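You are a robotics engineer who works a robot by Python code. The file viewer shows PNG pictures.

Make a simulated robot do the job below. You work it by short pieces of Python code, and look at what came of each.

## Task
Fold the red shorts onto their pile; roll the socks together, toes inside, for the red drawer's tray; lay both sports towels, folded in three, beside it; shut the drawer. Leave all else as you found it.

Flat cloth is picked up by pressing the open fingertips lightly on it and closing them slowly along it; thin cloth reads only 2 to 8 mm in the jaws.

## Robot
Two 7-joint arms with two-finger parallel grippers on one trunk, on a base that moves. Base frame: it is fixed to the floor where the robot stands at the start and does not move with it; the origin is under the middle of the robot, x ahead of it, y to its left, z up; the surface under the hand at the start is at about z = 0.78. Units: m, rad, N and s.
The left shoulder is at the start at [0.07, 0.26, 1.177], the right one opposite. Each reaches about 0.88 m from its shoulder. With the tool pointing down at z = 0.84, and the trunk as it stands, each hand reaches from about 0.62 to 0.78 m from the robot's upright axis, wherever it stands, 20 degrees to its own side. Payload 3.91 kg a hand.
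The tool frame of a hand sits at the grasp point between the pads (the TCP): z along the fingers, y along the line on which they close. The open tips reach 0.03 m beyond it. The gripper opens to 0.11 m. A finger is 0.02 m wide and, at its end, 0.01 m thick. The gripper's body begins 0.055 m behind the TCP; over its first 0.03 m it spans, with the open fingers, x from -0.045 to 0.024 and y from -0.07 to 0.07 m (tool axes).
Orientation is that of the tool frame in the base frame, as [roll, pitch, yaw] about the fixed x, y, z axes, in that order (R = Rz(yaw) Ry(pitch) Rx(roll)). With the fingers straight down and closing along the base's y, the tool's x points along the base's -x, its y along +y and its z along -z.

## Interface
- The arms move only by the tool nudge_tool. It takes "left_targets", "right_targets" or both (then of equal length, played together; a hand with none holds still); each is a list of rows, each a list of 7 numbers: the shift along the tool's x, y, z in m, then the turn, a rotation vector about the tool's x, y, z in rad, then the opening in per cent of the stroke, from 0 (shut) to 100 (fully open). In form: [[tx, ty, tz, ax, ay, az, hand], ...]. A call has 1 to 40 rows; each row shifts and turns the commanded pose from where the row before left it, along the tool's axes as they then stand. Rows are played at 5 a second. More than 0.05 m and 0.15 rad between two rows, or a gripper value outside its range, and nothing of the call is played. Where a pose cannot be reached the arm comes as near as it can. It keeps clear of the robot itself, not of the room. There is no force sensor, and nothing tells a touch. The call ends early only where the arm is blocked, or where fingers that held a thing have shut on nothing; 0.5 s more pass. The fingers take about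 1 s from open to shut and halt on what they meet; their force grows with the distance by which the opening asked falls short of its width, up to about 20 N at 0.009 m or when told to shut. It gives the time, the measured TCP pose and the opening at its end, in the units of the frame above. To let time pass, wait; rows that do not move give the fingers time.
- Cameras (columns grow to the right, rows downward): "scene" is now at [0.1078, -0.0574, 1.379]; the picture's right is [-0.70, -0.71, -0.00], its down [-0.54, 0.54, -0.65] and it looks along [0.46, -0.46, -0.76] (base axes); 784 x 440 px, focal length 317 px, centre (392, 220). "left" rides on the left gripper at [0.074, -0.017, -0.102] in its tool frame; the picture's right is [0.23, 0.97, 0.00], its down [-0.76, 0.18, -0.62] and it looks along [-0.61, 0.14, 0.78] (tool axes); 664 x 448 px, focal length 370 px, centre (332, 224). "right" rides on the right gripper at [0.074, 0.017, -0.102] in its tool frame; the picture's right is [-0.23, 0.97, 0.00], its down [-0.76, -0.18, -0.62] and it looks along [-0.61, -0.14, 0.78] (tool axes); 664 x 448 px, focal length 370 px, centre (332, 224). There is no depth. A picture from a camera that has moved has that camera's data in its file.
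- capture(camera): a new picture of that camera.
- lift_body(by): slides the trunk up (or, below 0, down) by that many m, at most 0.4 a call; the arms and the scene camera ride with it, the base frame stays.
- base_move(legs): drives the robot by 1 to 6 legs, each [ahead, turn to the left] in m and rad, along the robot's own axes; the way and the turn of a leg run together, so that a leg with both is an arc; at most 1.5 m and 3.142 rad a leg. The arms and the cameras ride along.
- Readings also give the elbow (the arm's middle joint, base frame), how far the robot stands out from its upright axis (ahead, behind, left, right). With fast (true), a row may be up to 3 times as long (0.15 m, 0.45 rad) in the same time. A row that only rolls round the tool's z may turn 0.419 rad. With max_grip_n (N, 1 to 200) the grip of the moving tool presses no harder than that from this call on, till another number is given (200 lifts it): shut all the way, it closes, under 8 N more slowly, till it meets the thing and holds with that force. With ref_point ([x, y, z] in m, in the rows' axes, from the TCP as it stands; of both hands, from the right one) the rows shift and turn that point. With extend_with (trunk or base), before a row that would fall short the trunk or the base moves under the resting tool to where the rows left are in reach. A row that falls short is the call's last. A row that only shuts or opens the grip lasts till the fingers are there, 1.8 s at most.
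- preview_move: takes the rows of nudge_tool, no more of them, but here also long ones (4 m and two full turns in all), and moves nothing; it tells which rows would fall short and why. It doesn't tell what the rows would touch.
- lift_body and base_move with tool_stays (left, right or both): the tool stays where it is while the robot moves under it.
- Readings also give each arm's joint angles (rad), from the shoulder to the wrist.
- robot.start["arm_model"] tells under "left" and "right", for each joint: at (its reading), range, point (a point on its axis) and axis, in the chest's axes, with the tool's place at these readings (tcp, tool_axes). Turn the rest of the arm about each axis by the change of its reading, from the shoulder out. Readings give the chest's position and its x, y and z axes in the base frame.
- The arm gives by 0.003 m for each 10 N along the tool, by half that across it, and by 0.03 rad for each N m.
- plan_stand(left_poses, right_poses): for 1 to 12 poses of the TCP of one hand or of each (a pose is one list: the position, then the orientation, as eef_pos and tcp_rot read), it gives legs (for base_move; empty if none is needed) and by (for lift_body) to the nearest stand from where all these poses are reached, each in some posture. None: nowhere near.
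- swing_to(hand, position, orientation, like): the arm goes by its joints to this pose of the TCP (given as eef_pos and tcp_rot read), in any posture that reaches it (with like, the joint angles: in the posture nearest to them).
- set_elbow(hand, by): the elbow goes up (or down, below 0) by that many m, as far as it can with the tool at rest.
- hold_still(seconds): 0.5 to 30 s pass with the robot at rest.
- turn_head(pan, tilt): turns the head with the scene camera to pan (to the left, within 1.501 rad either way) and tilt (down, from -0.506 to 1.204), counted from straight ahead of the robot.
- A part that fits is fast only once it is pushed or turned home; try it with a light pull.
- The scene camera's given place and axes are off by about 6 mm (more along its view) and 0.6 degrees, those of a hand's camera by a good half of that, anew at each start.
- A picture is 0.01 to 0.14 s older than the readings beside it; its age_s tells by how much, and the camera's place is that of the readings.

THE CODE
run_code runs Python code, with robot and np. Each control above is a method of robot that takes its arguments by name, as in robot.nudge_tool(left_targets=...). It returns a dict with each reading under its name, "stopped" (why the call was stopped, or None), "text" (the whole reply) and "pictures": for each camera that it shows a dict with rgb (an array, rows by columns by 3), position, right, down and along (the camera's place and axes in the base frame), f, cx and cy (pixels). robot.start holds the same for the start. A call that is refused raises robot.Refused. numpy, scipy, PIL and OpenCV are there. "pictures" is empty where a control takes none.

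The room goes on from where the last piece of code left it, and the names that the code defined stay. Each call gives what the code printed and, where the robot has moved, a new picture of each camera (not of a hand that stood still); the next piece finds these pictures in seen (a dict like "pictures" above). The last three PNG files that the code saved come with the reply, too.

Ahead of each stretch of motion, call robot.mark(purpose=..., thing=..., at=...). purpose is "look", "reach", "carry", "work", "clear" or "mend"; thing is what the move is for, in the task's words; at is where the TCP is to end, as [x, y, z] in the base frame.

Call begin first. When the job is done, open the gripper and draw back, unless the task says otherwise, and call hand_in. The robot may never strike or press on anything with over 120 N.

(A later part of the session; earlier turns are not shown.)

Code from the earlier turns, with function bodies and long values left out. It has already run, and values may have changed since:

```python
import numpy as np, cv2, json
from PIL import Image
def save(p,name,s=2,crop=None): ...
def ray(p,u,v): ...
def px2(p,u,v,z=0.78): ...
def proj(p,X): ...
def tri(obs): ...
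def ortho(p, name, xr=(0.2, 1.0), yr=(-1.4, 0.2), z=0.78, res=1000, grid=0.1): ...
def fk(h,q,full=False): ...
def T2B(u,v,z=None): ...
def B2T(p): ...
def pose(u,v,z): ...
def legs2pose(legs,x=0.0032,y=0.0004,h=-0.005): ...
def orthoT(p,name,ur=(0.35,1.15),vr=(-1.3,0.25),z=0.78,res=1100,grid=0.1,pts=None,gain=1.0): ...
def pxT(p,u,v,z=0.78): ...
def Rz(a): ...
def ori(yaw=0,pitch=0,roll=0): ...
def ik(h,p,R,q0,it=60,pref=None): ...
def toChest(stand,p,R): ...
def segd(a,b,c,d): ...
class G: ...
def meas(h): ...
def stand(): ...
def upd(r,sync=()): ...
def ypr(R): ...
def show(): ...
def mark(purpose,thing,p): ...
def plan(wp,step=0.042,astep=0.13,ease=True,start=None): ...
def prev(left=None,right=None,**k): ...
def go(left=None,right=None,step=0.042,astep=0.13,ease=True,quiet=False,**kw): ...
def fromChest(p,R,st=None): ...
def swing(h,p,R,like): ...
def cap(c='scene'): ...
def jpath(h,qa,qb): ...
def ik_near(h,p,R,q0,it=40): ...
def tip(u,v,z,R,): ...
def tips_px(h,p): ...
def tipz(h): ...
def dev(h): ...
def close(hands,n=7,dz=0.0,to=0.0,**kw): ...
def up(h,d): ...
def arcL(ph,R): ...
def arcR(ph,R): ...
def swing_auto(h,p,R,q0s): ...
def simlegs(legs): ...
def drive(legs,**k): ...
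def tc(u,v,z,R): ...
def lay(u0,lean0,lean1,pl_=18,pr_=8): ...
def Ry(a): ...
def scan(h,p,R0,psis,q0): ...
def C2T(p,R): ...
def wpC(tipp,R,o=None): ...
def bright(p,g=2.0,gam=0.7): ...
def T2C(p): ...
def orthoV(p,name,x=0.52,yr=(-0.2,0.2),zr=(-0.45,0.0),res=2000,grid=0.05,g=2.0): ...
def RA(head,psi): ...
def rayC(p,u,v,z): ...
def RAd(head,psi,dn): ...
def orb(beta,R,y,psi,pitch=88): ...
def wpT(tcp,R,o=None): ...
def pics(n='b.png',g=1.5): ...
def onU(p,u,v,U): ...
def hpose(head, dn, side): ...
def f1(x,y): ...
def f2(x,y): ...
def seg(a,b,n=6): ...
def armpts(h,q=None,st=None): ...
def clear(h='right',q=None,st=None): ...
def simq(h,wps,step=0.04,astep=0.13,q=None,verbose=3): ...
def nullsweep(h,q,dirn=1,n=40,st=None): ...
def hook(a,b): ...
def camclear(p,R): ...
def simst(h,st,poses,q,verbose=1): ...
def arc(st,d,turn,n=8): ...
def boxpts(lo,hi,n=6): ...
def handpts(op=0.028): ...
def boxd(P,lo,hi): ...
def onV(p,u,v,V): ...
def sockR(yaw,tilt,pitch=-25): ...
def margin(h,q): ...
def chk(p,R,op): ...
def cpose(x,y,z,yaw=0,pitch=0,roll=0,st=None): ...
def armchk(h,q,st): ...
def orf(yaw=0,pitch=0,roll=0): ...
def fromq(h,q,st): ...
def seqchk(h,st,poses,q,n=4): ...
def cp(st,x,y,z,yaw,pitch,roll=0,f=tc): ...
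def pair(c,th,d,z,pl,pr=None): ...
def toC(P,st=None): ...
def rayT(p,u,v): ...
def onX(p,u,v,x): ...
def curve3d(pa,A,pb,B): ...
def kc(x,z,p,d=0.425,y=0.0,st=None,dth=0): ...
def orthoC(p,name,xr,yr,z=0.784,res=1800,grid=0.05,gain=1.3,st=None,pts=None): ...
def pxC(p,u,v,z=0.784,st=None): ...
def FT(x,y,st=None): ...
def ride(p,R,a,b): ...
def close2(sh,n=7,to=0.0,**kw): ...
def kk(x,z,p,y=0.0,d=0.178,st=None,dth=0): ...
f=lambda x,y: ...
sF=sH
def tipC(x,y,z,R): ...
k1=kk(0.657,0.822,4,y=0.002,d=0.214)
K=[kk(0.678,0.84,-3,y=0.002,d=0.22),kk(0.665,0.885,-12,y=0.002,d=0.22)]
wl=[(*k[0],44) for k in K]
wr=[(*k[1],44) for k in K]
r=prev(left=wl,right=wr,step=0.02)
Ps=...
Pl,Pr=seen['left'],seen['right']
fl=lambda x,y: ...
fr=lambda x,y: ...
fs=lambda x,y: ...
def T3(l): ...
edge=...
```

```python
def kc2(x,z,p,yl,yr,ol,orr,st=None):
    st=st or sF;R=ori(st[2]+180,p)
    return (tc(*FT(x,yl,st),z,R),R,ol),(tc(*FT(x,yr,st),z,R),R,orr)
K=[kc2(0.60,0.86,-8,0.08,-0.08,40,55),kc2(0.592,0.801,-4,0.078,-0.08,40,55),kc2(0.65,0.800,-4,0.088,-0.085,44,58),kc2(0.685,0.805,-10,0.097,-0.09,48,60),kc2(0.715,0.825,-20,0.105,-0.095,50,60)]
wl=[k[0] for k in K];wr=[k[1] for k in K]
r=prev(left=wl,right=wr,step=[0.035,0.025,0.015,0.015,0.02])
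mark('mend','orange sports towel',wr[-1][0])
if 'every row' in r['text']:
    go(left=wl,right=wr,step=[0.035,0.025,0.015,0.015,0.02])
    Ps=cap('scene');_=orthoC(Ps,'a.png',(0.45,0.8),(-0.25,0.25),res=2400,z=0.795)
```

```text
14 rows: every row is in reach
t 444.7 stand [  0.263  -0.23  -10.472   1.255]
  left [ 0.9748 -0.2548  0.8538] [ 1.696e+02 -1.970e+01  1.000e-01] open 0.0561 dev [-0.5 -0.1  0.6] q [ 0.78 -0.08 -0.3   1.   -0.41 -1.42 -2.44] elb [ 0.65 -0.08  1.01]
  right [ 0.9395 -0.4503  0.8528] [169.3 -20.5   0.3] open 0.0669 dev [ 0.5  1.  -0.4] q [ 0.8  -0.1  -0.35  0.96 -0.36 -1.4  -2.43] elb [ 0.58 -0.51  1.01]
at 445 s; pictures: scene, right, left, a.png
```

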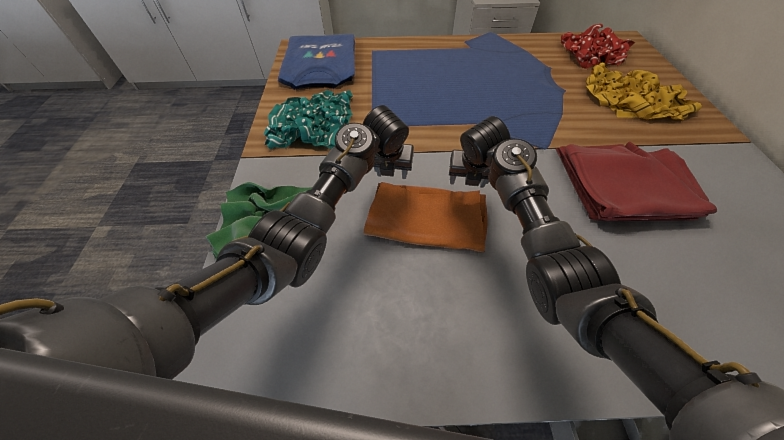

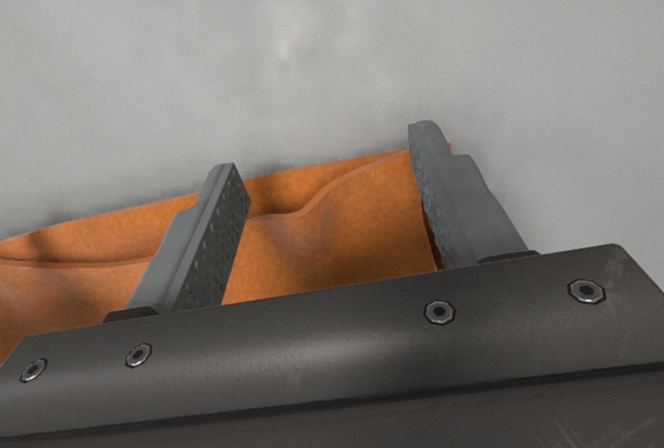

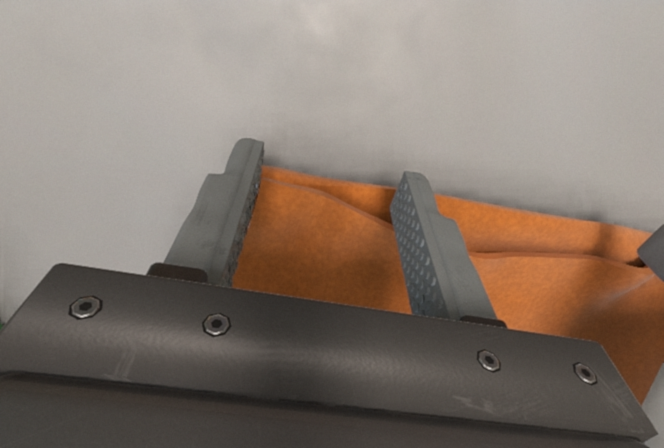

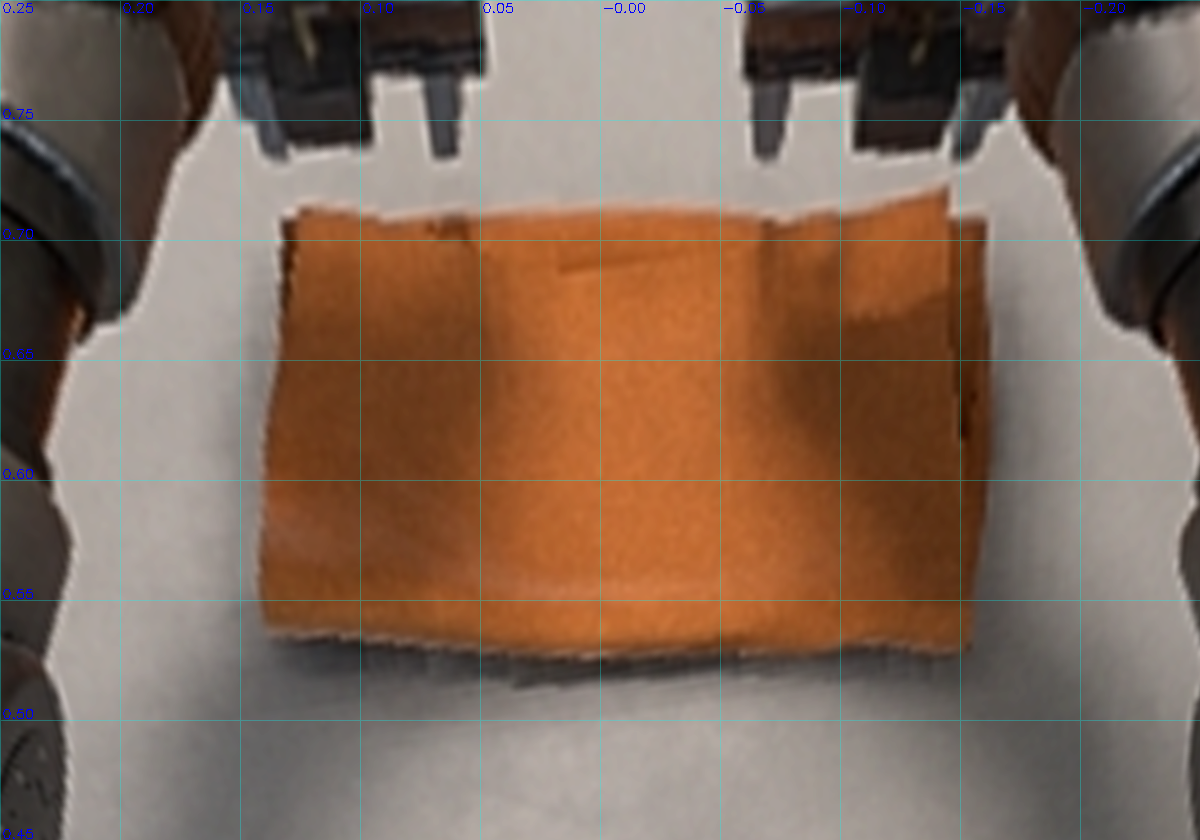

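```python
def armdist(qL,qR,st):
    a=armpts('left',qL,st);b=armpts('right',qR,st)
    A=np.array([p for i in range(4) for p in seg(a[i],a[i+1],8)]);B=np.array([p for i in range(4) for p in seg(b[i],b[i+1],8)])
    return float(np.linalg.norm(A[:,None]-B[None],axis=-1).min())
def bestq(h,st,p,R,seeds):
    out=None
    for s in seeds:
        q,e=ik_near(h,*toChest(st,p,R),s,it=25)
        if e>2e-3: continue
        sc=margin(h,q)
        if out is None or sc>out[0]: out=(sc,q)
    return out
seeds=[[1.1,0.1,-2.0,1.3,-0.9,-0.3,0],[1.0,0.2,-1.6,1.5,-1.0,-0.6,-0.5],[1.2,0,-2.3,1.0,-0.6,-0.3,0]]
rows=[]
for u0 in (0.16,0.21,0.26):
  for v0 in (-0.30,-0.38):
    for hd in (-70,-80,-88):
      for zt in (1.2,1.3):
        st=(u0,v0,hd,zt)
        for far in ('left','right'):
            near='right' if far=='left' else 'left';Rf=ori(90,-15);Rn=ori(90,0)
            a=bestq(far,st,tc(0.17,-0.875,0.662,Rf),Rf,seeds);b=bestq(near,st,tc(0.17,-0.665,0.662,Rn),Rn,seeds)
            if a is None or b is None: continue
            qq={far:a[1],near:b[1]}
            rows.append((st,far,round(min(a[0],b[0]),2),clear('right',qq['right'],st)[0],round(armdist(qq['left'],qq['right'],st),2),qq['left'].round(2),qq['right'].round(2)))
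rows.sort(key=lambda r:-min(r[2]/2,r[3]))
for r in rows[:14]: print(r)
```

```text
((0.21, -0.38, -88, 1.2), 'left', 0.26, np.float64(0.1), 0.13, array([ 1.05, -0.14, -1.68,  1.12, -1.18, -0.69, -0.44]), array([ 1.26, -0.07, -2.25,  1.92, -1.04, -0.51,  0.43]))
((0.16, -0.38, -80, 1.2), 'left', 0.23, np.float64(0.098), 0.12, array([ 1.06, -0.17, -1.72,  1.11, -1.13, -0.65, -0.57]), array([ 1.23, -0.08, -2.21,  1.9 , -1.09, -0.51,  0.56]))
((0.16, -0.38, -88, 1.2), 'left', 0.23, np.float64(0.096), 0.12, array([ 1.27, -0.1 , -2.09,  1.33, -0.99, -0.44, -0.16]), array([ 1.24, -0.17, -2.19,  1.8 , -1.09, -0.44,  0.43]))
((0.21, -0.3, -88, 1.2), 'right', 0.2, np.float64(0.091), 0.12, array([ 1.19, -0.2 , -2.01,  1.43, -1.17, -0.32,  0.04]), array([ 1.3 ,  0.01, -2.11,  1.18, -0.89, -0.31, -0.33]))
((0.16, -0.3, -80, 1.2), 'right', 0.19, np.float64(0.089), 0.13, array([ 1.21, -0.21, -2.04,  1.44, -1.14, -0.31, -0.07]), array([ 1.3 ,  0.07, -2.08,  1.23, -0.93, -0.35, -0.2 ]))
((0.16, -0.38, -88, 1.3), 'left', 0.3, np.float64(0.089), 0.13, array([ 0.91, -0.07, -1.78,  0.94, -0.84, -0.64, -0.74]), array([ 0.96, -0.1 , -2.15,  1.45, -1.  , -0.55,  0.04]))
((0.16, -0.3, -88, 1.3), 'right', 0.17, np.float64(0.089), 0.11, array([ 0.84, -0.03, -1.75,  1.19, -1.13, -0.61, -0.46]), array([ 0.93, -0.23, -1.76,  0.41, -0.77, -0.37, -0.96]))
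((0.21, -0.38, -88, 1.3), 'left', 0.17, np.float64(0.089), 0.12, array([ 0.89, -0.23, -1.79,  0.73, -0.83, -0.6 , -0.77]), array([ 0.97,  0.02, -2.17,  1.58, -0.96, -0.6 ,  0.02]))
((0.21, -0.3, -88, 1.3), 'right', 0.23, np.float64(0.083), 0.12, array([ 0.84, -0.17, -1.76,  1.02, -1.12, -0.58, -0.48]), array([ 0.95, -0.04, -1.76,  0.71, -0.78, -0.45, -0.9 ]))
((0.16, -0.38, -80, 1.2), 'right', 0.19, np.float64(0.08), 0.13, array([ 1.14, -0.22, -2.05,  1.67, -1.23, -0.46,  0.17]), array([ 1.27,  0.09, -2.07,  1.51, -1.04, -0.53,  0.03]))
((0.21, -0.38, -88, 1.2), 'right', 0.17, np.float64(0.079), 0.13, array([ 1.12, -0.23, -2.02,  1.63, -1.26, -0.46,  0.28]), array([ 1.28,  0.06, -2.09,  1.49, -0.98, -0.51, -0.11]))
((0.16, -0.3, -80, 1.3), 'right', 0.23, np.float64(0.078), 0.13, array([ 0.85, -0.18, -1.79,  1.03, -1.11, -0.56, -0.59]), array([ 0.95,  0.04, -1.72,  0.8 , -0.81, -0.52, -0.76]))
((0.16, -0.38, -88, 1.2), 'right', 0.22, np.float64(0.077), 0.12, array([ 1.13, -0.11, -2.05,  1.78, -1.24, -0.51,  0.3 ]), array([ 1.26, -0.07, -2.08,  1.36, -1.01, -0.46, -0.09]))
((0.21, -0.3, -88, 1.2), 'left', 0.15, np.float64(0.074), 0.11, array([ 1.1 , -0.26, -1.7 ,  0.69, -1.03, -0.47, -0.75]), array([ 1.22,  0.07, -2.04,  1.72, -1.13, -0.42,  0.1 ]))
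at 445 s; pictures: none, as the robot has not moved
```

```python
Rk=ori(sF[2]+270,-10)
gl=tipC(0.615,0.112,0.787,Rk);gr=tipC(0.613,-0.10,0.787,Rk)
print(toC(gl),toC(gr))
wl=[(G.cmd['left'][0]+[0,0,0.03],G.cmd['left'][1],60),(gl+[0,0,0.06],Rk,70),(gl,Rk,70)];wr=[(G.cmd['right'][0]+[0,0,0.03],G.cmd['right'][1],60),(gr+[0,0,0.06],Rk,70),(gr,Rk,70)]
r=prev(left=wl,right=wr)
for h in ('left','right'):
    for q in nullsweep(h,G.st[h+'_joint angles'],1,40)[::8]: print(h,q.round(2),armpts(h,q)[1].round(2))
```

```text
[0.615      0.11663863 0.81828071] [ 0.613      -0.09536137  0.81828071]
16 rows: right hand would fall short: row 12, 13, 14 (row 12: joint 5, 7 at its end (1 is at the shoulder); short by 0.007 m and 0.122 rad; another posture of the arm reaches the last pose; with extend_with the robot looks for a place from which the rows are in reach)
left [ 0.78 -0.08 -0.3   1.   -0.41 -1.42 -2.44] [ 0.65 -0.08  1.01]
left [ 0.91 -0.   -0.45  0.85 -0.89 -1.26 -1.89] [ 0.69 -0.06  1.05]
left [ 1.09  0.06 -0.88  0.73 -1.1  -0.9  -1.43] [ 0.72 -0.05  1.1 ]
left [ 1.27  0.07 -1.42  0.73 -1.1  -0.47 -1.07] [ 0.74 -0.06  1.15]
left [ 1.43  0.03 -1.97  0.82 -0.95 -0.09 -0.71] [ 0.74 -0.07  1.19]
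left [ 1.58 -0.06 -2.49  0.94 -0.64  0.17 -0.31] [ 0.74 -0.1   1.23]
right [ 0.8  -0.1  -0.35  0.96 -0.36 -1.4  -2.43] [ 0.58 -0.5   1.01]
right [ 0.93 -0.02 -0.51  0.83 -0.84 -1.24 -1.88] [ 0.6  -0.53  1.05]
right [ 1.11  0.02 -0.93  0.69 -1.07 -0.88 -1.42] [ 0.63 -0.54  1.1 ]
right [ 1.28  0.02 -1.47  0.68 -1.08 -0.46 -1.05] [ 0.65 -0.54  1.15]
right [ 1.43 -0.02 -2.01  0.78 -0.93 -0.08 -0.68] [ 0.66 -0.53  1.19]
right [ 1.57 -0.12 -2.52  0.9  -0.64  0.18 -0.28] [ 0.66 -0.51  1.23]
at 445 s; pictures: scene
```

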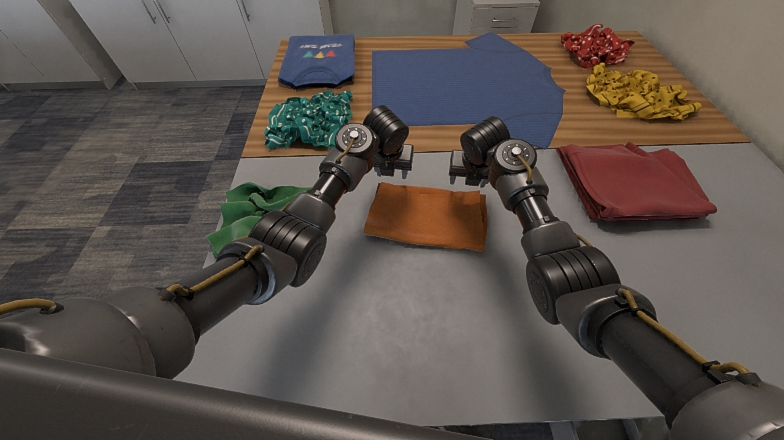

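```python
mark('reach','orange sports towel',gr)
upd(robot.set_elbow(hand='right',by=0.17),('right',));upd(robot.set_elbow(hand='left',by=0.17),('left',));show()
wl=[(G.cmd['left'][0]+[-0.02,0,0.025],G.cmd['left'][1],60),(gl+[0,0,0.06],Rk,70)];wr=[(G.cmd['right'][0]+[-0.02,0,0.025],G.cmd['right'][1],60),(gr+[0,0,0.06],Rk,70)]
r=prev(left=wl+[(gl,Rk,70)],right=wr+[(gr,Rk,70)])
if 'every row' in r['text']:
    go(left=wl,right=wr)
    Pl,Pr=cap('left'),cap('right')
    a=orthoC(Pl,None,(0.48,0.76),(-0.05,0.2),res=2400,grid=0.02,gain=1.0,z=0.795);b=orthoC(Pr,None,(0.48,0.76),(-0.2,0.05),res=2400,grid=0.02,gain=1.2,z=0.795)
    Image.fromarray(np.hstack([a,b])).save('a.png')
```

```text
t 449.8 stand [  0.263  -0.23  -10.472   1.256]
  left [ 0.9747 -0.2553  0.854 ] [169.6 -19.9   0. ] open 0.0561 dev [0. 0. 0.] q [ 1.36  0.06 -1.74  0.78 -1.03 -0.25 -0.87] elb [ 0.74 -0.07  1.17]
  right [ 0.9392 -0.4506  0.8529] [169.4 -20.4   0.3] open 0.0669 dev [-0.2 -0.5 -0.7] q [ 1.38 -0.01 -1.85  0.74 -1.   -0.18 -0.8 ] elb [ 0.65 -0.54  1.18]
16 rows: every row is in reach
t 453.1 stand [  0.263  -0.23  -10.472   1.256]
  left [ 0.8892 -0.2262  0.8778] [-1.005e+02 -1.010e+01  1.000e-01] open 0.0762 dev [-0.1  0.8 -0.5] q [ 1.5  -0.03 -1.98  0.87 -1.35  0.09  0.94] elb [ 0.74 -0.1   1.22]
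  right [ 0.848  -0.4366  0.8775] [-100.2  -10.3   -0. ] open 0.0768 dev [-0.7 -1.5 -0.8] q [ 1.59  0.13 -2.15  1.16 -0.87  0.32 -2.  ] elb [ 0.65 -0.59  1.25]
at 453 s; pictures: scene, right, left, a.png
```

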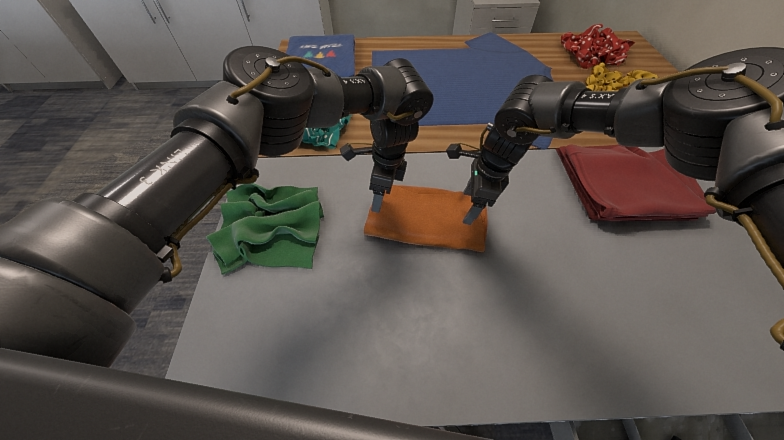

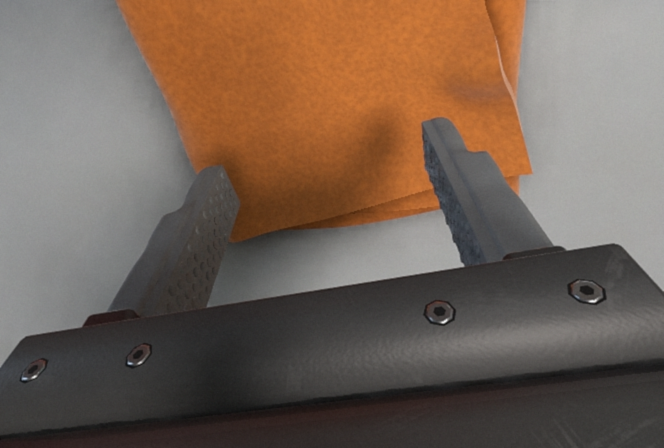

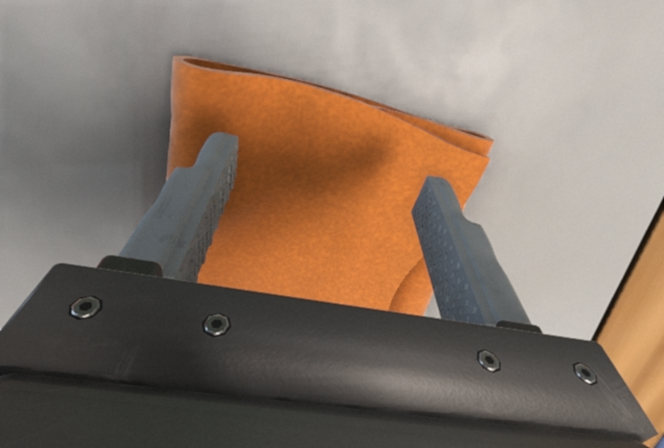

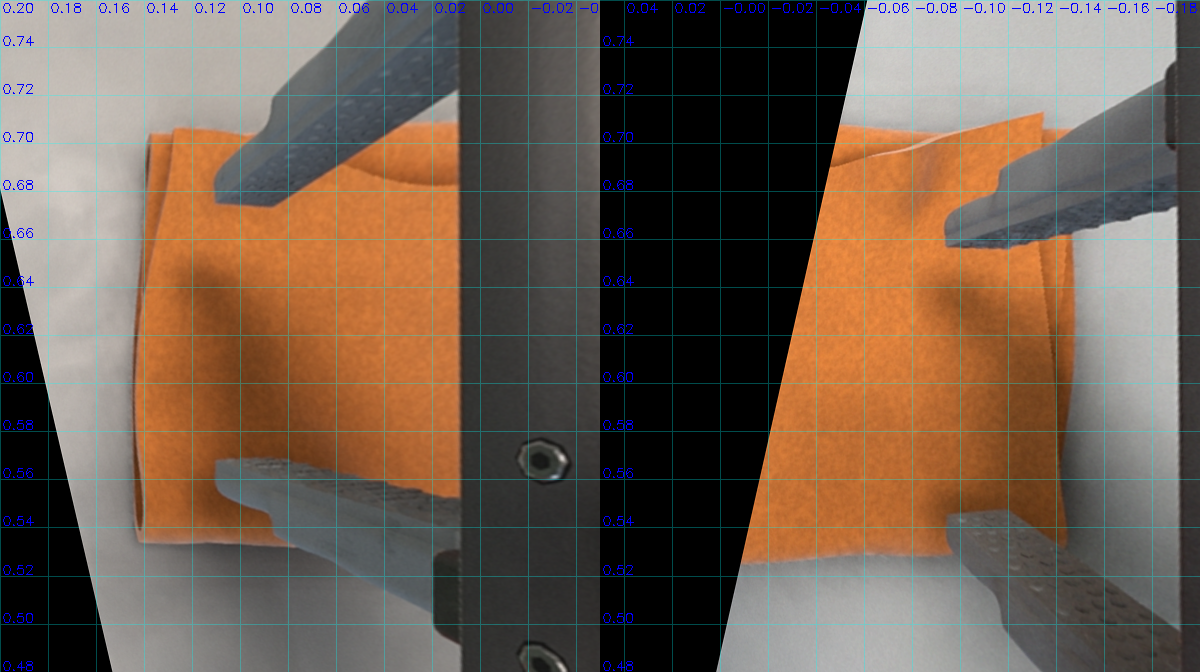

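```python
gl=tipC(0.618,0.099,0.7875,Rk);gr=tipC(0.617,-0.112,0.7875,Rk)
go(left=[(gl+[0,0,0.02],Rk,70),(gl,Rk,70)],right=[(gr+[0,0,0.02],Rk,70),(gr,Rk,70)],step=[0.03,0.012])
print(tipz('left'),tipz('right'))
```

```text
t 454.6 stand [  0.263  -0.23  -10.472   1.256]
  left [ 0.8897 -0.2393  0.8207] [-100.5  -10.1    0.2] open 0.0762 dev [-0.1  1.   1.9] q [ 1.39 -0.16 -2.14  0.62 -1.23  0.2   0.87] elb [ 0.72 -0.14  1.17]
  right [ 0.8501 -0.4483  0.8206] [-1.002e+02 -1.040e+01  1.000e-01] open 0.0768 dev [-0.3 -0.7  1.8] q [ 1.48  0.1  -2.2   1.02 -0.8   0.33 -2.08] elb [ 0.65 -0.58  1.2 ]
[np.float64(0.7892673279752305), np.float64(0.7895580814131617)] [np.float64(0.7892251202982371), np.float64(0.7893548377268528)]
at 455 s; pictures: scene, right, left
```

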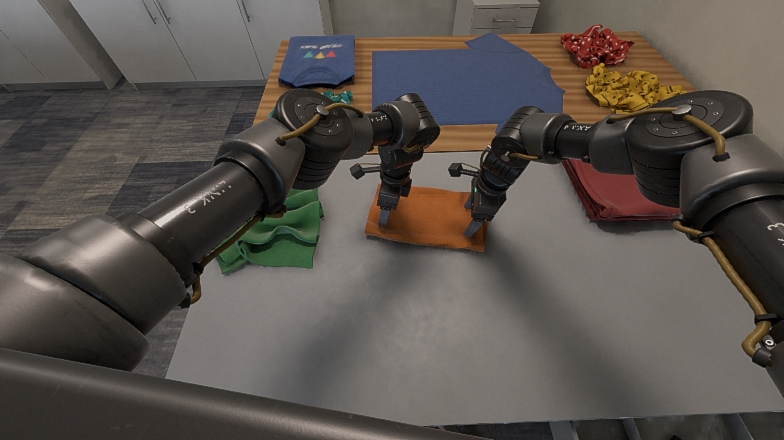

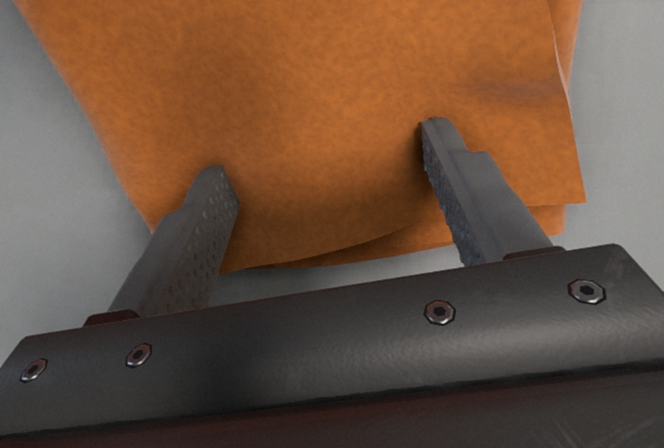

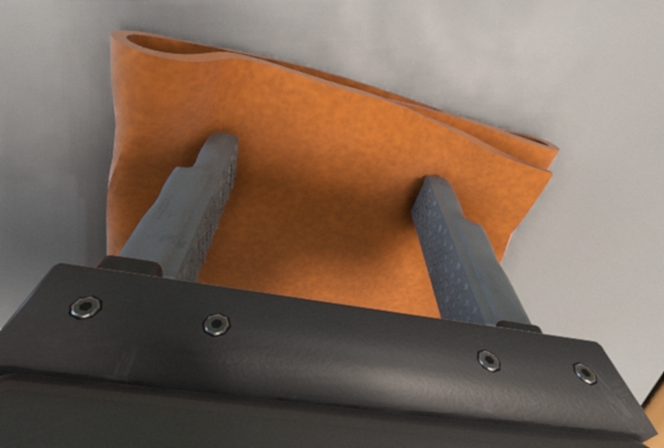

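```python
close2({'left':[0,0,0],'right':[0,0,0]},n=9)
```

```text
closed [('left', 0.0174, array([-0.2,  0.1,  3.1])), ('right', 0.018, array([0.3, 0.3, 3.5]))]
at 459 s; pictures: scene, right, left
```

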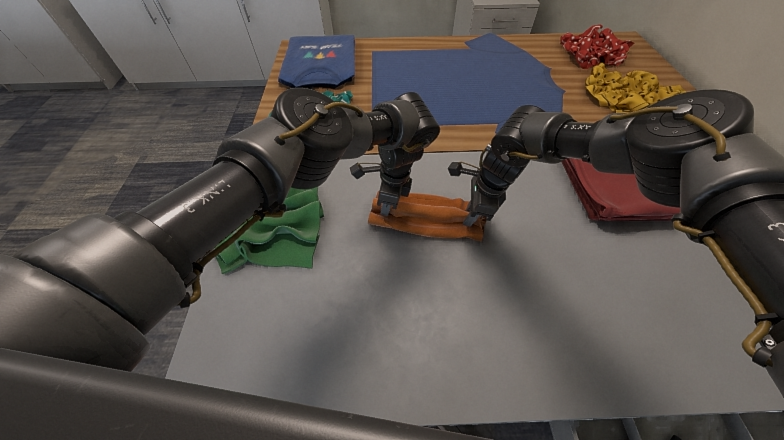

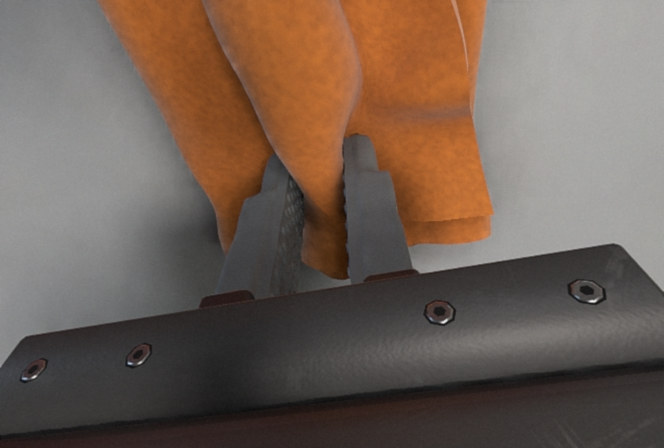

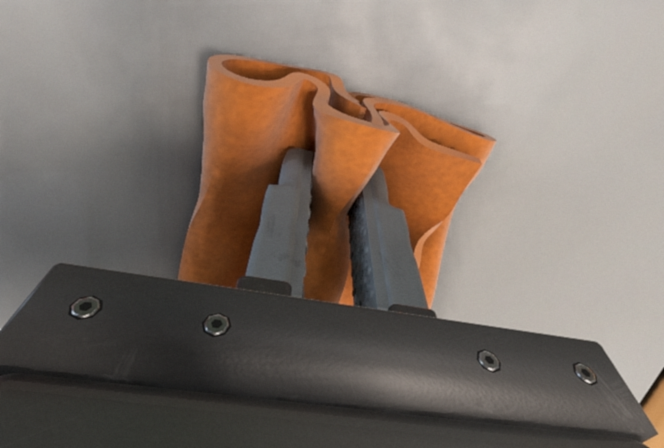

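```python
dP=float(np.linalg.norm((gl-gr)[:2]));print(dP)
def carry(x,y,z,dth,pl=-10,pr=-10,st=None,d=None):
    """towel pair in chest frame; dth=0: across my front, -90: left hand far"""
    st=st or sF;d=d or dP-0.004;th=np.radians(st[2]+90+dth);c=FT(x,y,st);e=np.array([np.cos(th),np.sin(th)])
    Rl=ori(st[2]+270+dth,pl);Rr=ori(st[2]+270+dth,pr)
    return (tc(*(c+e*d/2),z,Rl),Rl),(tc(*(c-e*d/2),z,Rr),Rr)
K=[carry(0.60,0.0,0.85,-5),carry(0.51,-0.02,0.87,-48),carry(0.43,-0.04,0.87,-90)]
Kd=[carry(0.43,-0.04,0.76,-90),carry(0.43,-0.05,0.668,-90)]
r=prev(left=[k[0] for k in K+Kd],right=[k[1] for k in K+Kd])
qa=seqchk('left',sF,[('now',*G.cmd['left'])]+[(str(i),*k[0]) for i,k in enumerate(K)],G.st['left_joint angles'])
qb=seqchk('right',sF,[('now',*G.cmd['right'])]+[(str(i),*k[1]) for i,k in enumerate(K)],G.st['right_joint angles'])
sF1=(sF[0],sF[1],sF[2],1.256)
for legs in ([(-0.15,-35),(0.19,-42)],[(-0.13,-38),(0.17,-39)]):
    st=sF1;m=[]
    for d,t in legs:
        for s in arc(st,d,t,5): m.append(clear('right',qb,s)[0])
        st=s
    print(np.round(st,3),m,FT(0.43,-0.04,st).round(3))
```

```text
0.21100236965494015
21 rows: every row is in reach
  l now 0.289 m 0.05 [ 1.1  -0.31 -2.52  0.12 -0.16  1.02  1.78] [ 0.65 -0.17  1.24]
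  l 0 0.287 m 0.05 [ 1.17 -0.34 -2.52  0.32 -0.77  0.69  1.14] [ 0.66 -0.18  1.27]
  l 1 0.058 m 0.05 [ 1.29 -0.25 -2.43  0.76 -0.88  0.16  0.41] [ 0.69 -0.16  1.3 ]
  l 2 0.004 m 0.05 [ 1.35 -0.35 -2.51  0.99 -0.71  0.06 -0.01] [ 0.68 -0.19  1.33]
  r now 0.135 m 0.05 [ 1.07 -0.11 -2.52  0.34 -0.17  0.72 -1.69] [ 0.61 -0.5   1.22]
  r 0 0.047 m 0.05 [ 1.17  0.07 -1.94  0.74 -0.88  0.12 -2.3 ] [ 0.62 -0.56  1.27]
  r 1 0.0 m 0.36 [ 0.99  0.34 -1.68  1.64 -1.1  -0.64 -1.16] [ 0.57 -0.65  1.22]
  r 2 0.002 m 0.05 [ 0.96  0.06 -1.87  1.77 -1.42 -0.83  0.2 ] [ 0.59 -0.55  1.2 ]
[  0.207  -0.331 -87.472   1.256] [np.float64(0.423), np.float64(0.379), np.float64(0.34), np.float64(0.291), np.float64(0.239), np.float64(0.194), np.float64(0.154), np.float64(0.118), np.float64(0.083), np.float64(0.056)] [ 0.186 -0.762]
[  0.215  -0.322 -87.472   1.256] [np.float64(0.423), np.float64(0.38), np.float64(0.341), np.float64(0.285), np.float64(0.231), np.float64(0.189), np.float64(0.153), np.float64(0.119), np.float64(0.086), np.float64(0.06)] [ 0.194 -0.753]
at 459 s; pictures: scene
```

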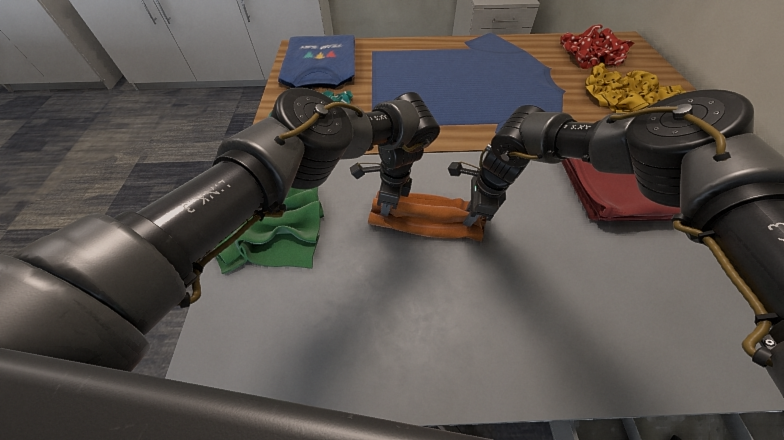

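```python
sF=sH=(sF[0],sF[1],sF[2],1.256)
mark('carry','orange sports towel',[0.17,-0.67,0.69])
go(left=[k[0] for k in K],right=[k[1] for k in K],step=0.035)
qb=np.array(G.st['right_joint angles']);print(toC(armpts('right')[1]).round(2))
for legs in ([(-0.15,-35),(0.19,-42)],[(-0.15,-35),(0.17,-36)],[(-0.17,-35),(0.18,-34)]):
    st=stand();m=[]
    for d,t in legs:
        for s in arc(st,d,t,4): m.append(float(clear('right',qb,s)[0]))
        st=s
    print(np.round(st,3),m,FT(0.43,-0.04,st).round(3))
```

```text
t 462.2 stand [  0.263  -0.23  -10.472   1.255]
  left [ 0.7752 -0.3638  0.8989] [169.5  -9.8   0.3] open 0.0153 dev [-0.3  1.5 -0.6] q [ 1.69 -0.19 -2.16  1.42 -0.99  0.04  0.06] elb [ 0.72 -0.15  1.28]
  right [ 0.5704 -0.3296  0.899 ] [169.6 -10.1  -0.2] open 0.0165 dev [-1.5 -2.  -0.5] q [ 1.65 -0.18 -2.09  2.26 -1.23 -0.38  0.82] elb [ 0.66 -0.48  1.27]
[ 0.44 -0.17  1.27]
[  0.207  -0.331 -87.472   1.255] [0.411, 0.361, 0.31, 0.278, 0.266, 0.254, 0.205, 0.134] [ 0.186 -0.762]
[  0.208  -0.31  -81.472   1.255] [0.411, 0.361, 0.31, 0.278, 0.268, 0.258, 0.235, 0.174] [ 0.232 -0.741]
[  0.197  -0.309 -79.472   1.255] [0.407, 0.354, 0.302, 0.27, 0.261, 0.251, 0.235, 0.177] [ 0.237 -0.739]
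at 462 s; pictures: scene, right, left
```

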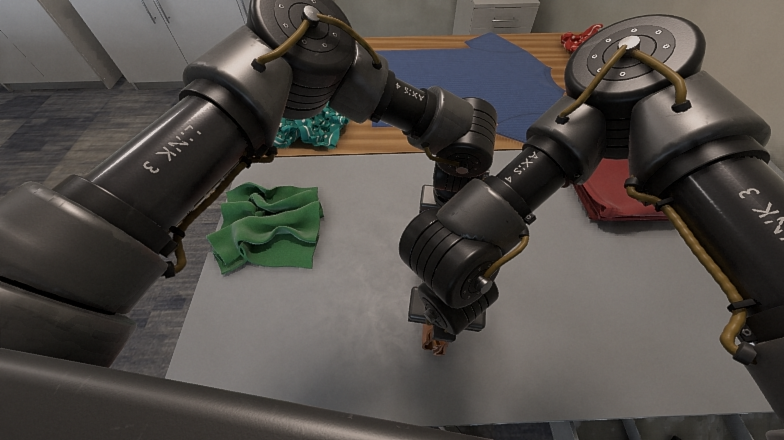

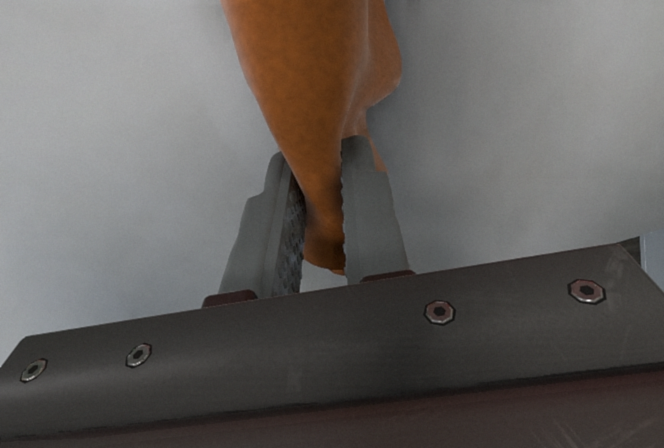

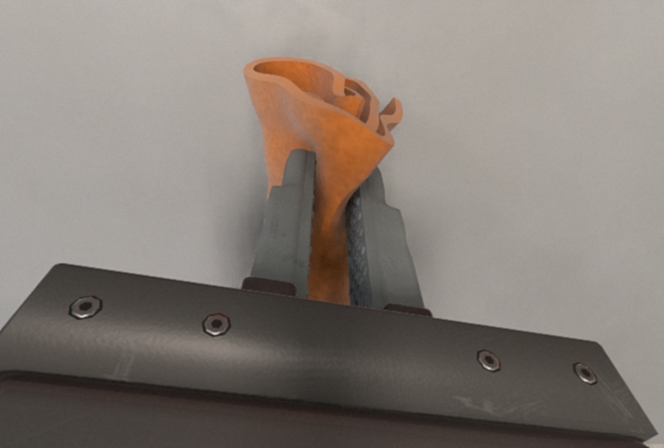

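```python
Ps,Pl,Pr=cap('scene'),cap('left'),cap('right')
save(bright(Ps,2.0),'a.png',14,(405,305,465,365));save(bright(Pl,1.3),'b.png',5,(220,30,430,210));save(bright(Pr,1.6),'c.png',3,(200,0,450,300))
```

```text
at 463 s; pictures: a.png, b.png, c.png
```

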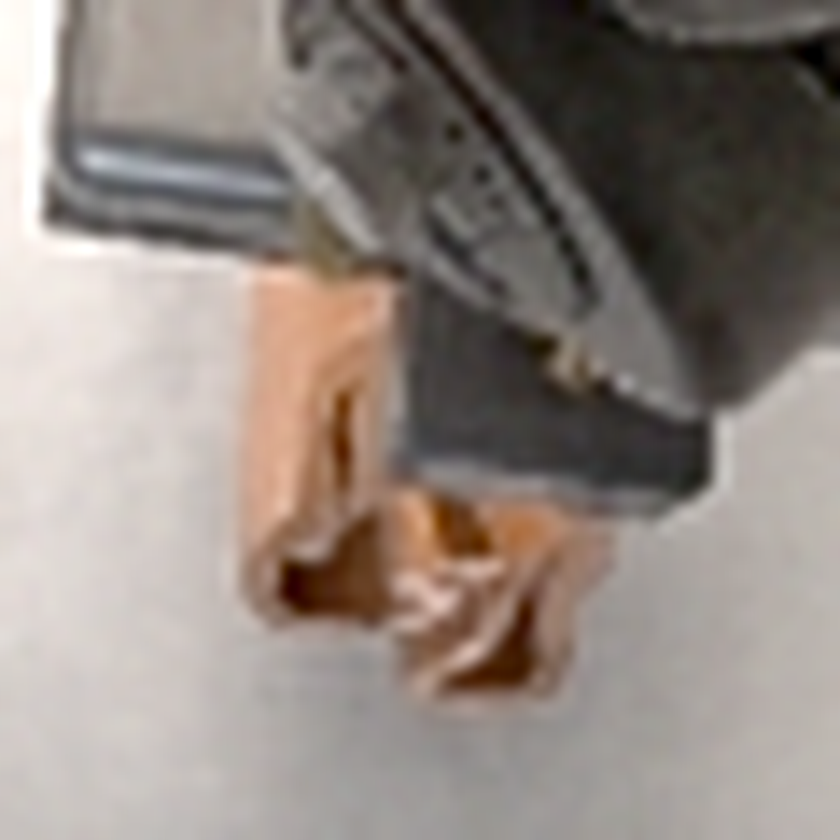

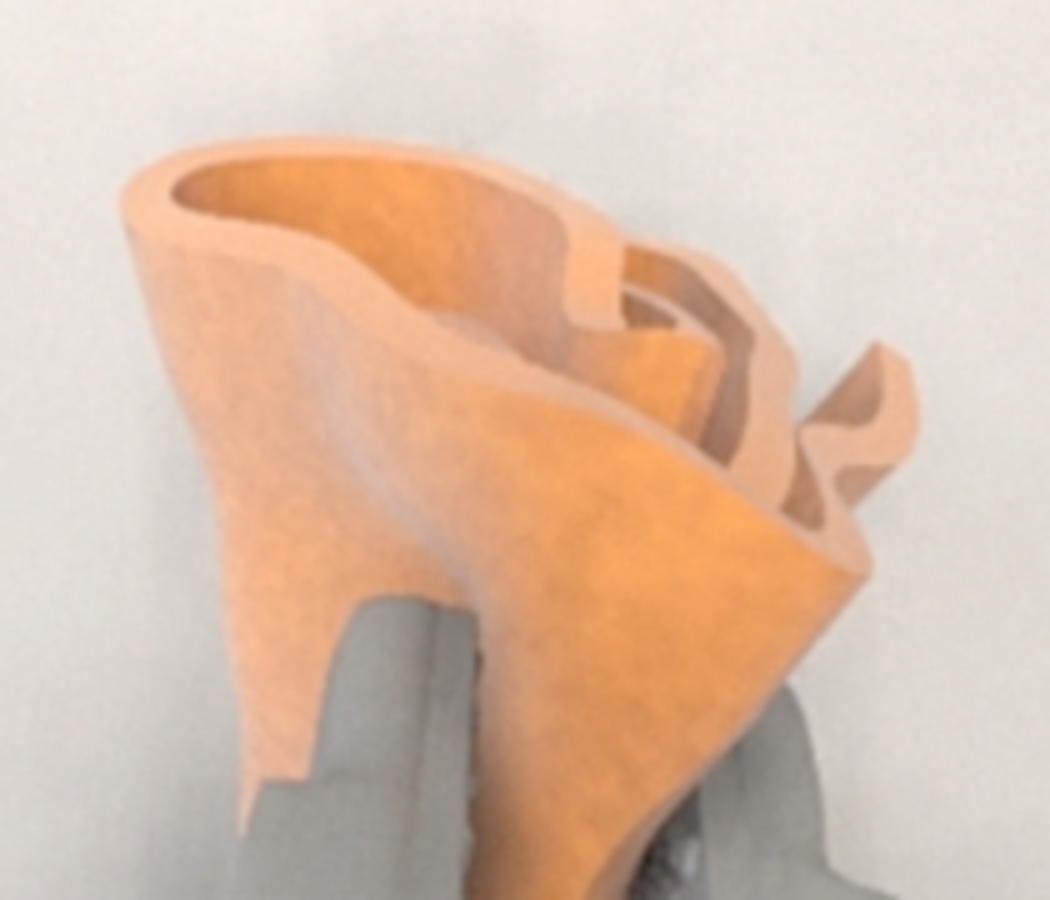

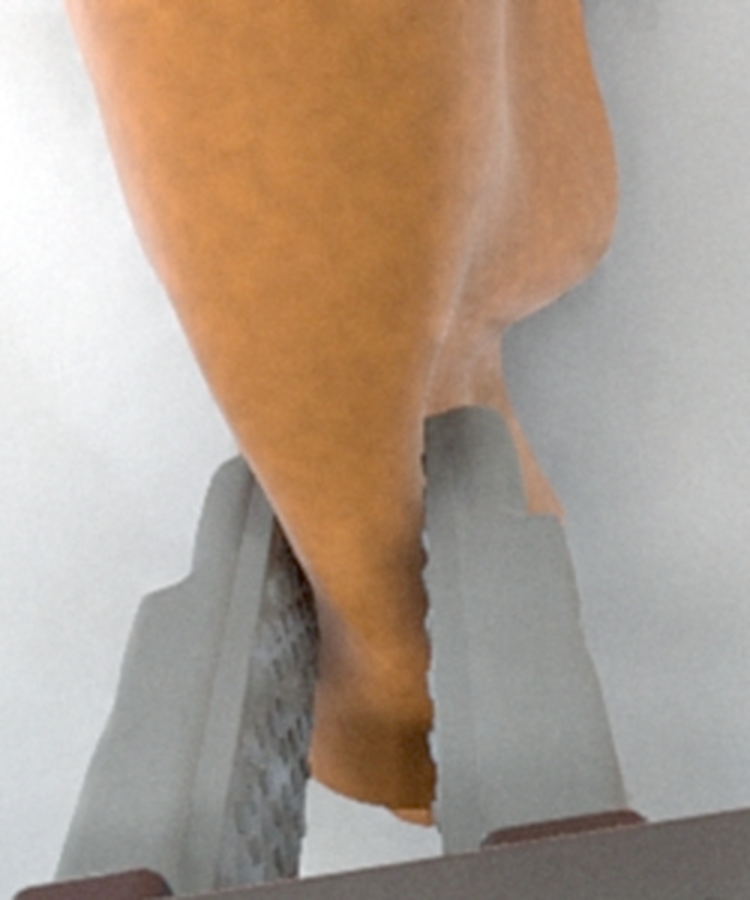

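```python
legs=[(-0.175,-35),(0.22,-42)];st=stand();m=[]
for d,t in legs:
    for s in arc(st,d,t,4): m.append(float(clear('right',qb,s)[0]))
    st=s
print(np.round(st,3),m,FT(0.43,-0.04,st).round(3))
if min(m)>0.1:
    drive([list(l) for l in legs]);print(clear('right'))
```

```text
[  0.197  -0.346 -87.472   1.255] [0.406, 0.353, 0.299, 0.268, 0.256, 0.244, 0.192, 0.118] [ 0.176 -0.778]
  -> 0.111 -0.149 -45.5
  -> 0.197 -0.346 -87.5
t 467.4 stand [  0.189  -0.344 -88.223   1.255]
  left [ 0.1704 -0.8757  0.8983] [ 91.8 -10.   -0. ] open 0.015 dev [0. 0. 0.] q [ 1.69 -0.2  -2.16  1.42 -0.99  0.03  0.07] elb [ 0.36 -0.78  1.28]
  right [ 0.1605 -0.669   0.8992] [ 91.9 -10.   -0.2] open 0.0159 dev [0. 0. 0.] q [ 1.66 -0.17 -2.08  2.26 -1.23 -0.38  0.81] elb [ 0.04 -0.79  1.27]
(np.float64(0.108), array([ 0.16, -0.67,  0.87]))
at 467 s; pictures: scene, right, left
```

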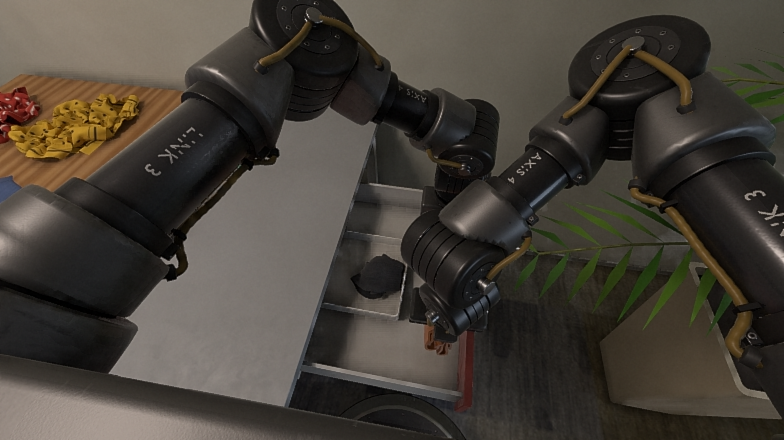

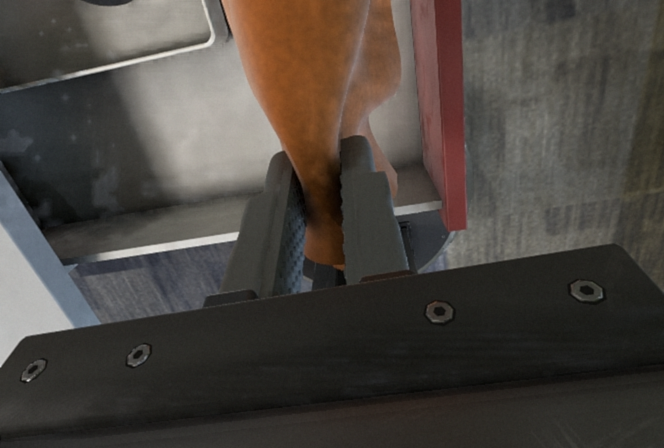

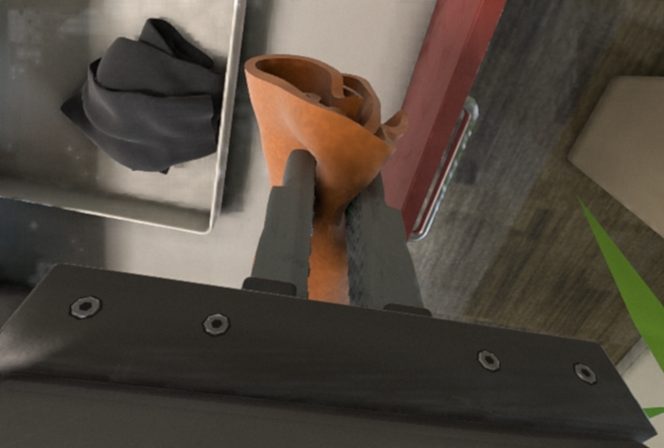

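```python
Ps,Pl,Pr=seen['scene'],seen['left'],seen['right'];PsockL=Pl
X,res=tri([(Pl,211,232),(Pr,214,42)]);print('tray corner',B2T(X).round(3),res)
X,res=tri([(Ps,398,319),(Pr,214,42)]);print('tray corner',B2T(X).round(3),res)
X,res=tri([(Ps,471,411),(Pr,466,228)]);print('front outer corner',B2T(X).round(3),res)
for z in (0.735,0.745): print(z,'panel top',pxT(Pr,447,229,z).round(3),pxT(Pr,437,5,z).round(3),pxT(Pr,466,228,z).round(3),pxT(Pl,470,2,z).round(3),pxT(Pl,505,2,z).round(3))
for z in (0.645,0.655): print(z,'floor',pxT(Pr,422,163,z).round(3),pxT(Pr,409,5,z).round(3),pxT(Pl,437,2,z).round(3),pxT(Pr,60,226,z).round(3))
print('rim',pxT(Pl,246,3,0.688).round(3),pxT(Pl,212,230,0.688).round(3),pxT(Pr,214,40,0.688).round(3))
im=orthoT(Pl,'a.png',(0.22,0.42),(-0.97,-0.72),z=0.68,res=4000,grid=0.02,gain=1.8)
```

```text
tray corner [ 0.247 -0.73   0.698] [array([-3.4,  0.6]), array([ 3.7, -1.9])]
tray corner [ 0.241 -0.723  0.705] [array([-2.2, -3.2]), array([11.2,  6.7])]
front outer corner [ 0.069 -0.554  0.738] [array([-2.5, -0.2]), array([ 5.9, -0.6])]
0.735 panel top [ 0.089 -0.554  0.735] [ 0.088 -0.721  0.735] [ 0.074 -0.552  0.735] [ 0.094 -0.967  0.735] [ 0.072 -0.973  0.735]
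0.745 panel top [ 0.091 -0.56   0.745] [ 0.091 -0.721  0.745] [ 0.076 -0.559  0.745] [ 0.097 -0.966  0.745] [ 0.076 -0.971  0.745]
0.645 floor [ 0.093 -0.582  0.645] [ 0.093 -0.725  0.645] [ 0.091 -0.971  0.645] [ 0.517 -0.578  0.645]
0.655 floor [ 0.095 -0.586  0.655] [ 0.095 -0.725  0.655] [ 0.094 -0.97   0.655] [ 0.507 -0.582  0.655]
rim [ 0.241 -0.929  0.688] [ 0.245 -0.727  0.688] [ 0.253 -0.73   0.688]
at 467 s; pictures: a.png
```

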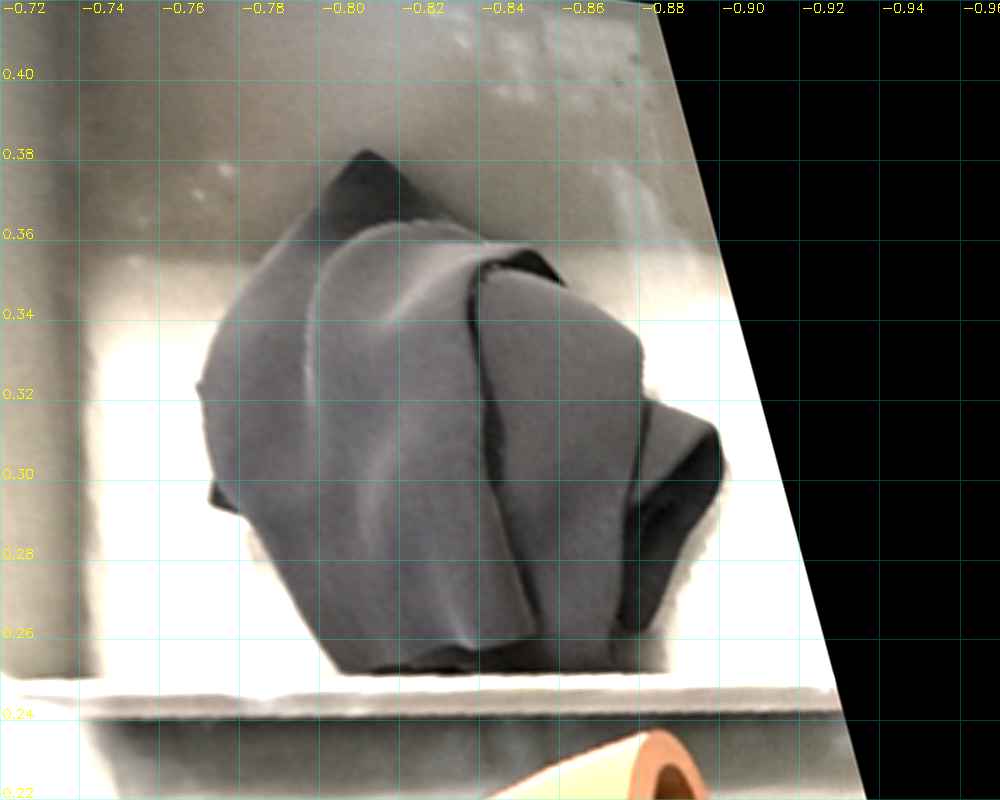

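```python
def dpair(u,v,z,pl=-10,pr=-10,d=None,ol=None,orr=None):
    d=d or dP-0.004;Rl=ori(90,pl);Rr=ori(90,pr)
    return (tc(u,v-d/2,z,Rl),Rl,ol),(tc(u,v+d/2,z,Rr),Rr,orr)
K=[dpair(0.168,-0.775,0.78),dpair(0.168,-0.775,0.70)]
r=prev(left=[k[0] for k in K+[dpair(0.168,-0.775,0.655)]],right=[k[1] for k in K+[dpair(0.168,-0.775,0.655)]])
q=simq('right',[k[1] for k in K],verbose=2)
if 'every row' in r['text']:
    go(left=[k[0] for k in K],right=[k[1] for k in K],step=0.03);print(clear('right'))
```

```text
7 rows: every row is in reach
0 0.0 [ 1.61 -0.18 -2.11  2.21 -1.22 -0.41  0.79] 0.111 elb [ 0.04 -0.79  1.25] wr [ 0.16 -0.64  1.07]
2 0.0 [ 1.45 -0.19 -2.22  2.04 -1.17 -0.52  0.68] 0.123 elb [ 0.04 -0.78  1.19] wr [ 0.17 -0.63  1.  ]
4 0.0 [ 1.3  -0.17 -2.31  1.86 -1.06 -0.6   0.5 ] 0.129 elb [ 0.03 -0.77  1.14] wr [ 0.17 -0.63  0.93]
t 469.8 stand [  0.189  -0.344 -88.223   1.255]
  left [ 0.168  -0.8729  0.7295] [90.1 -9.8 -0. ] open 0.015 dev [-0.   0.4 -0. ] q [ 1.22 -0.23 -2.08  0.93 -0.97 -0.2  -0.37] elb [ 0.35 -0.75  1.12]
  right [ 0.168  -0.6659  0.7294] [ 90.2 -10.    0. ] open 0.0159 dev [ 0.   0.4 -0.1] q [ 1.19 -0.11 -2.22  1.8  -1.13 -0.66  0.4 ] elb [ 0.01 -0.76  1.1 ]
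(np.float64(0.124), array([-0.01, -0.69,  1.13]))
at 470 s; pictures: scene, right, left
```

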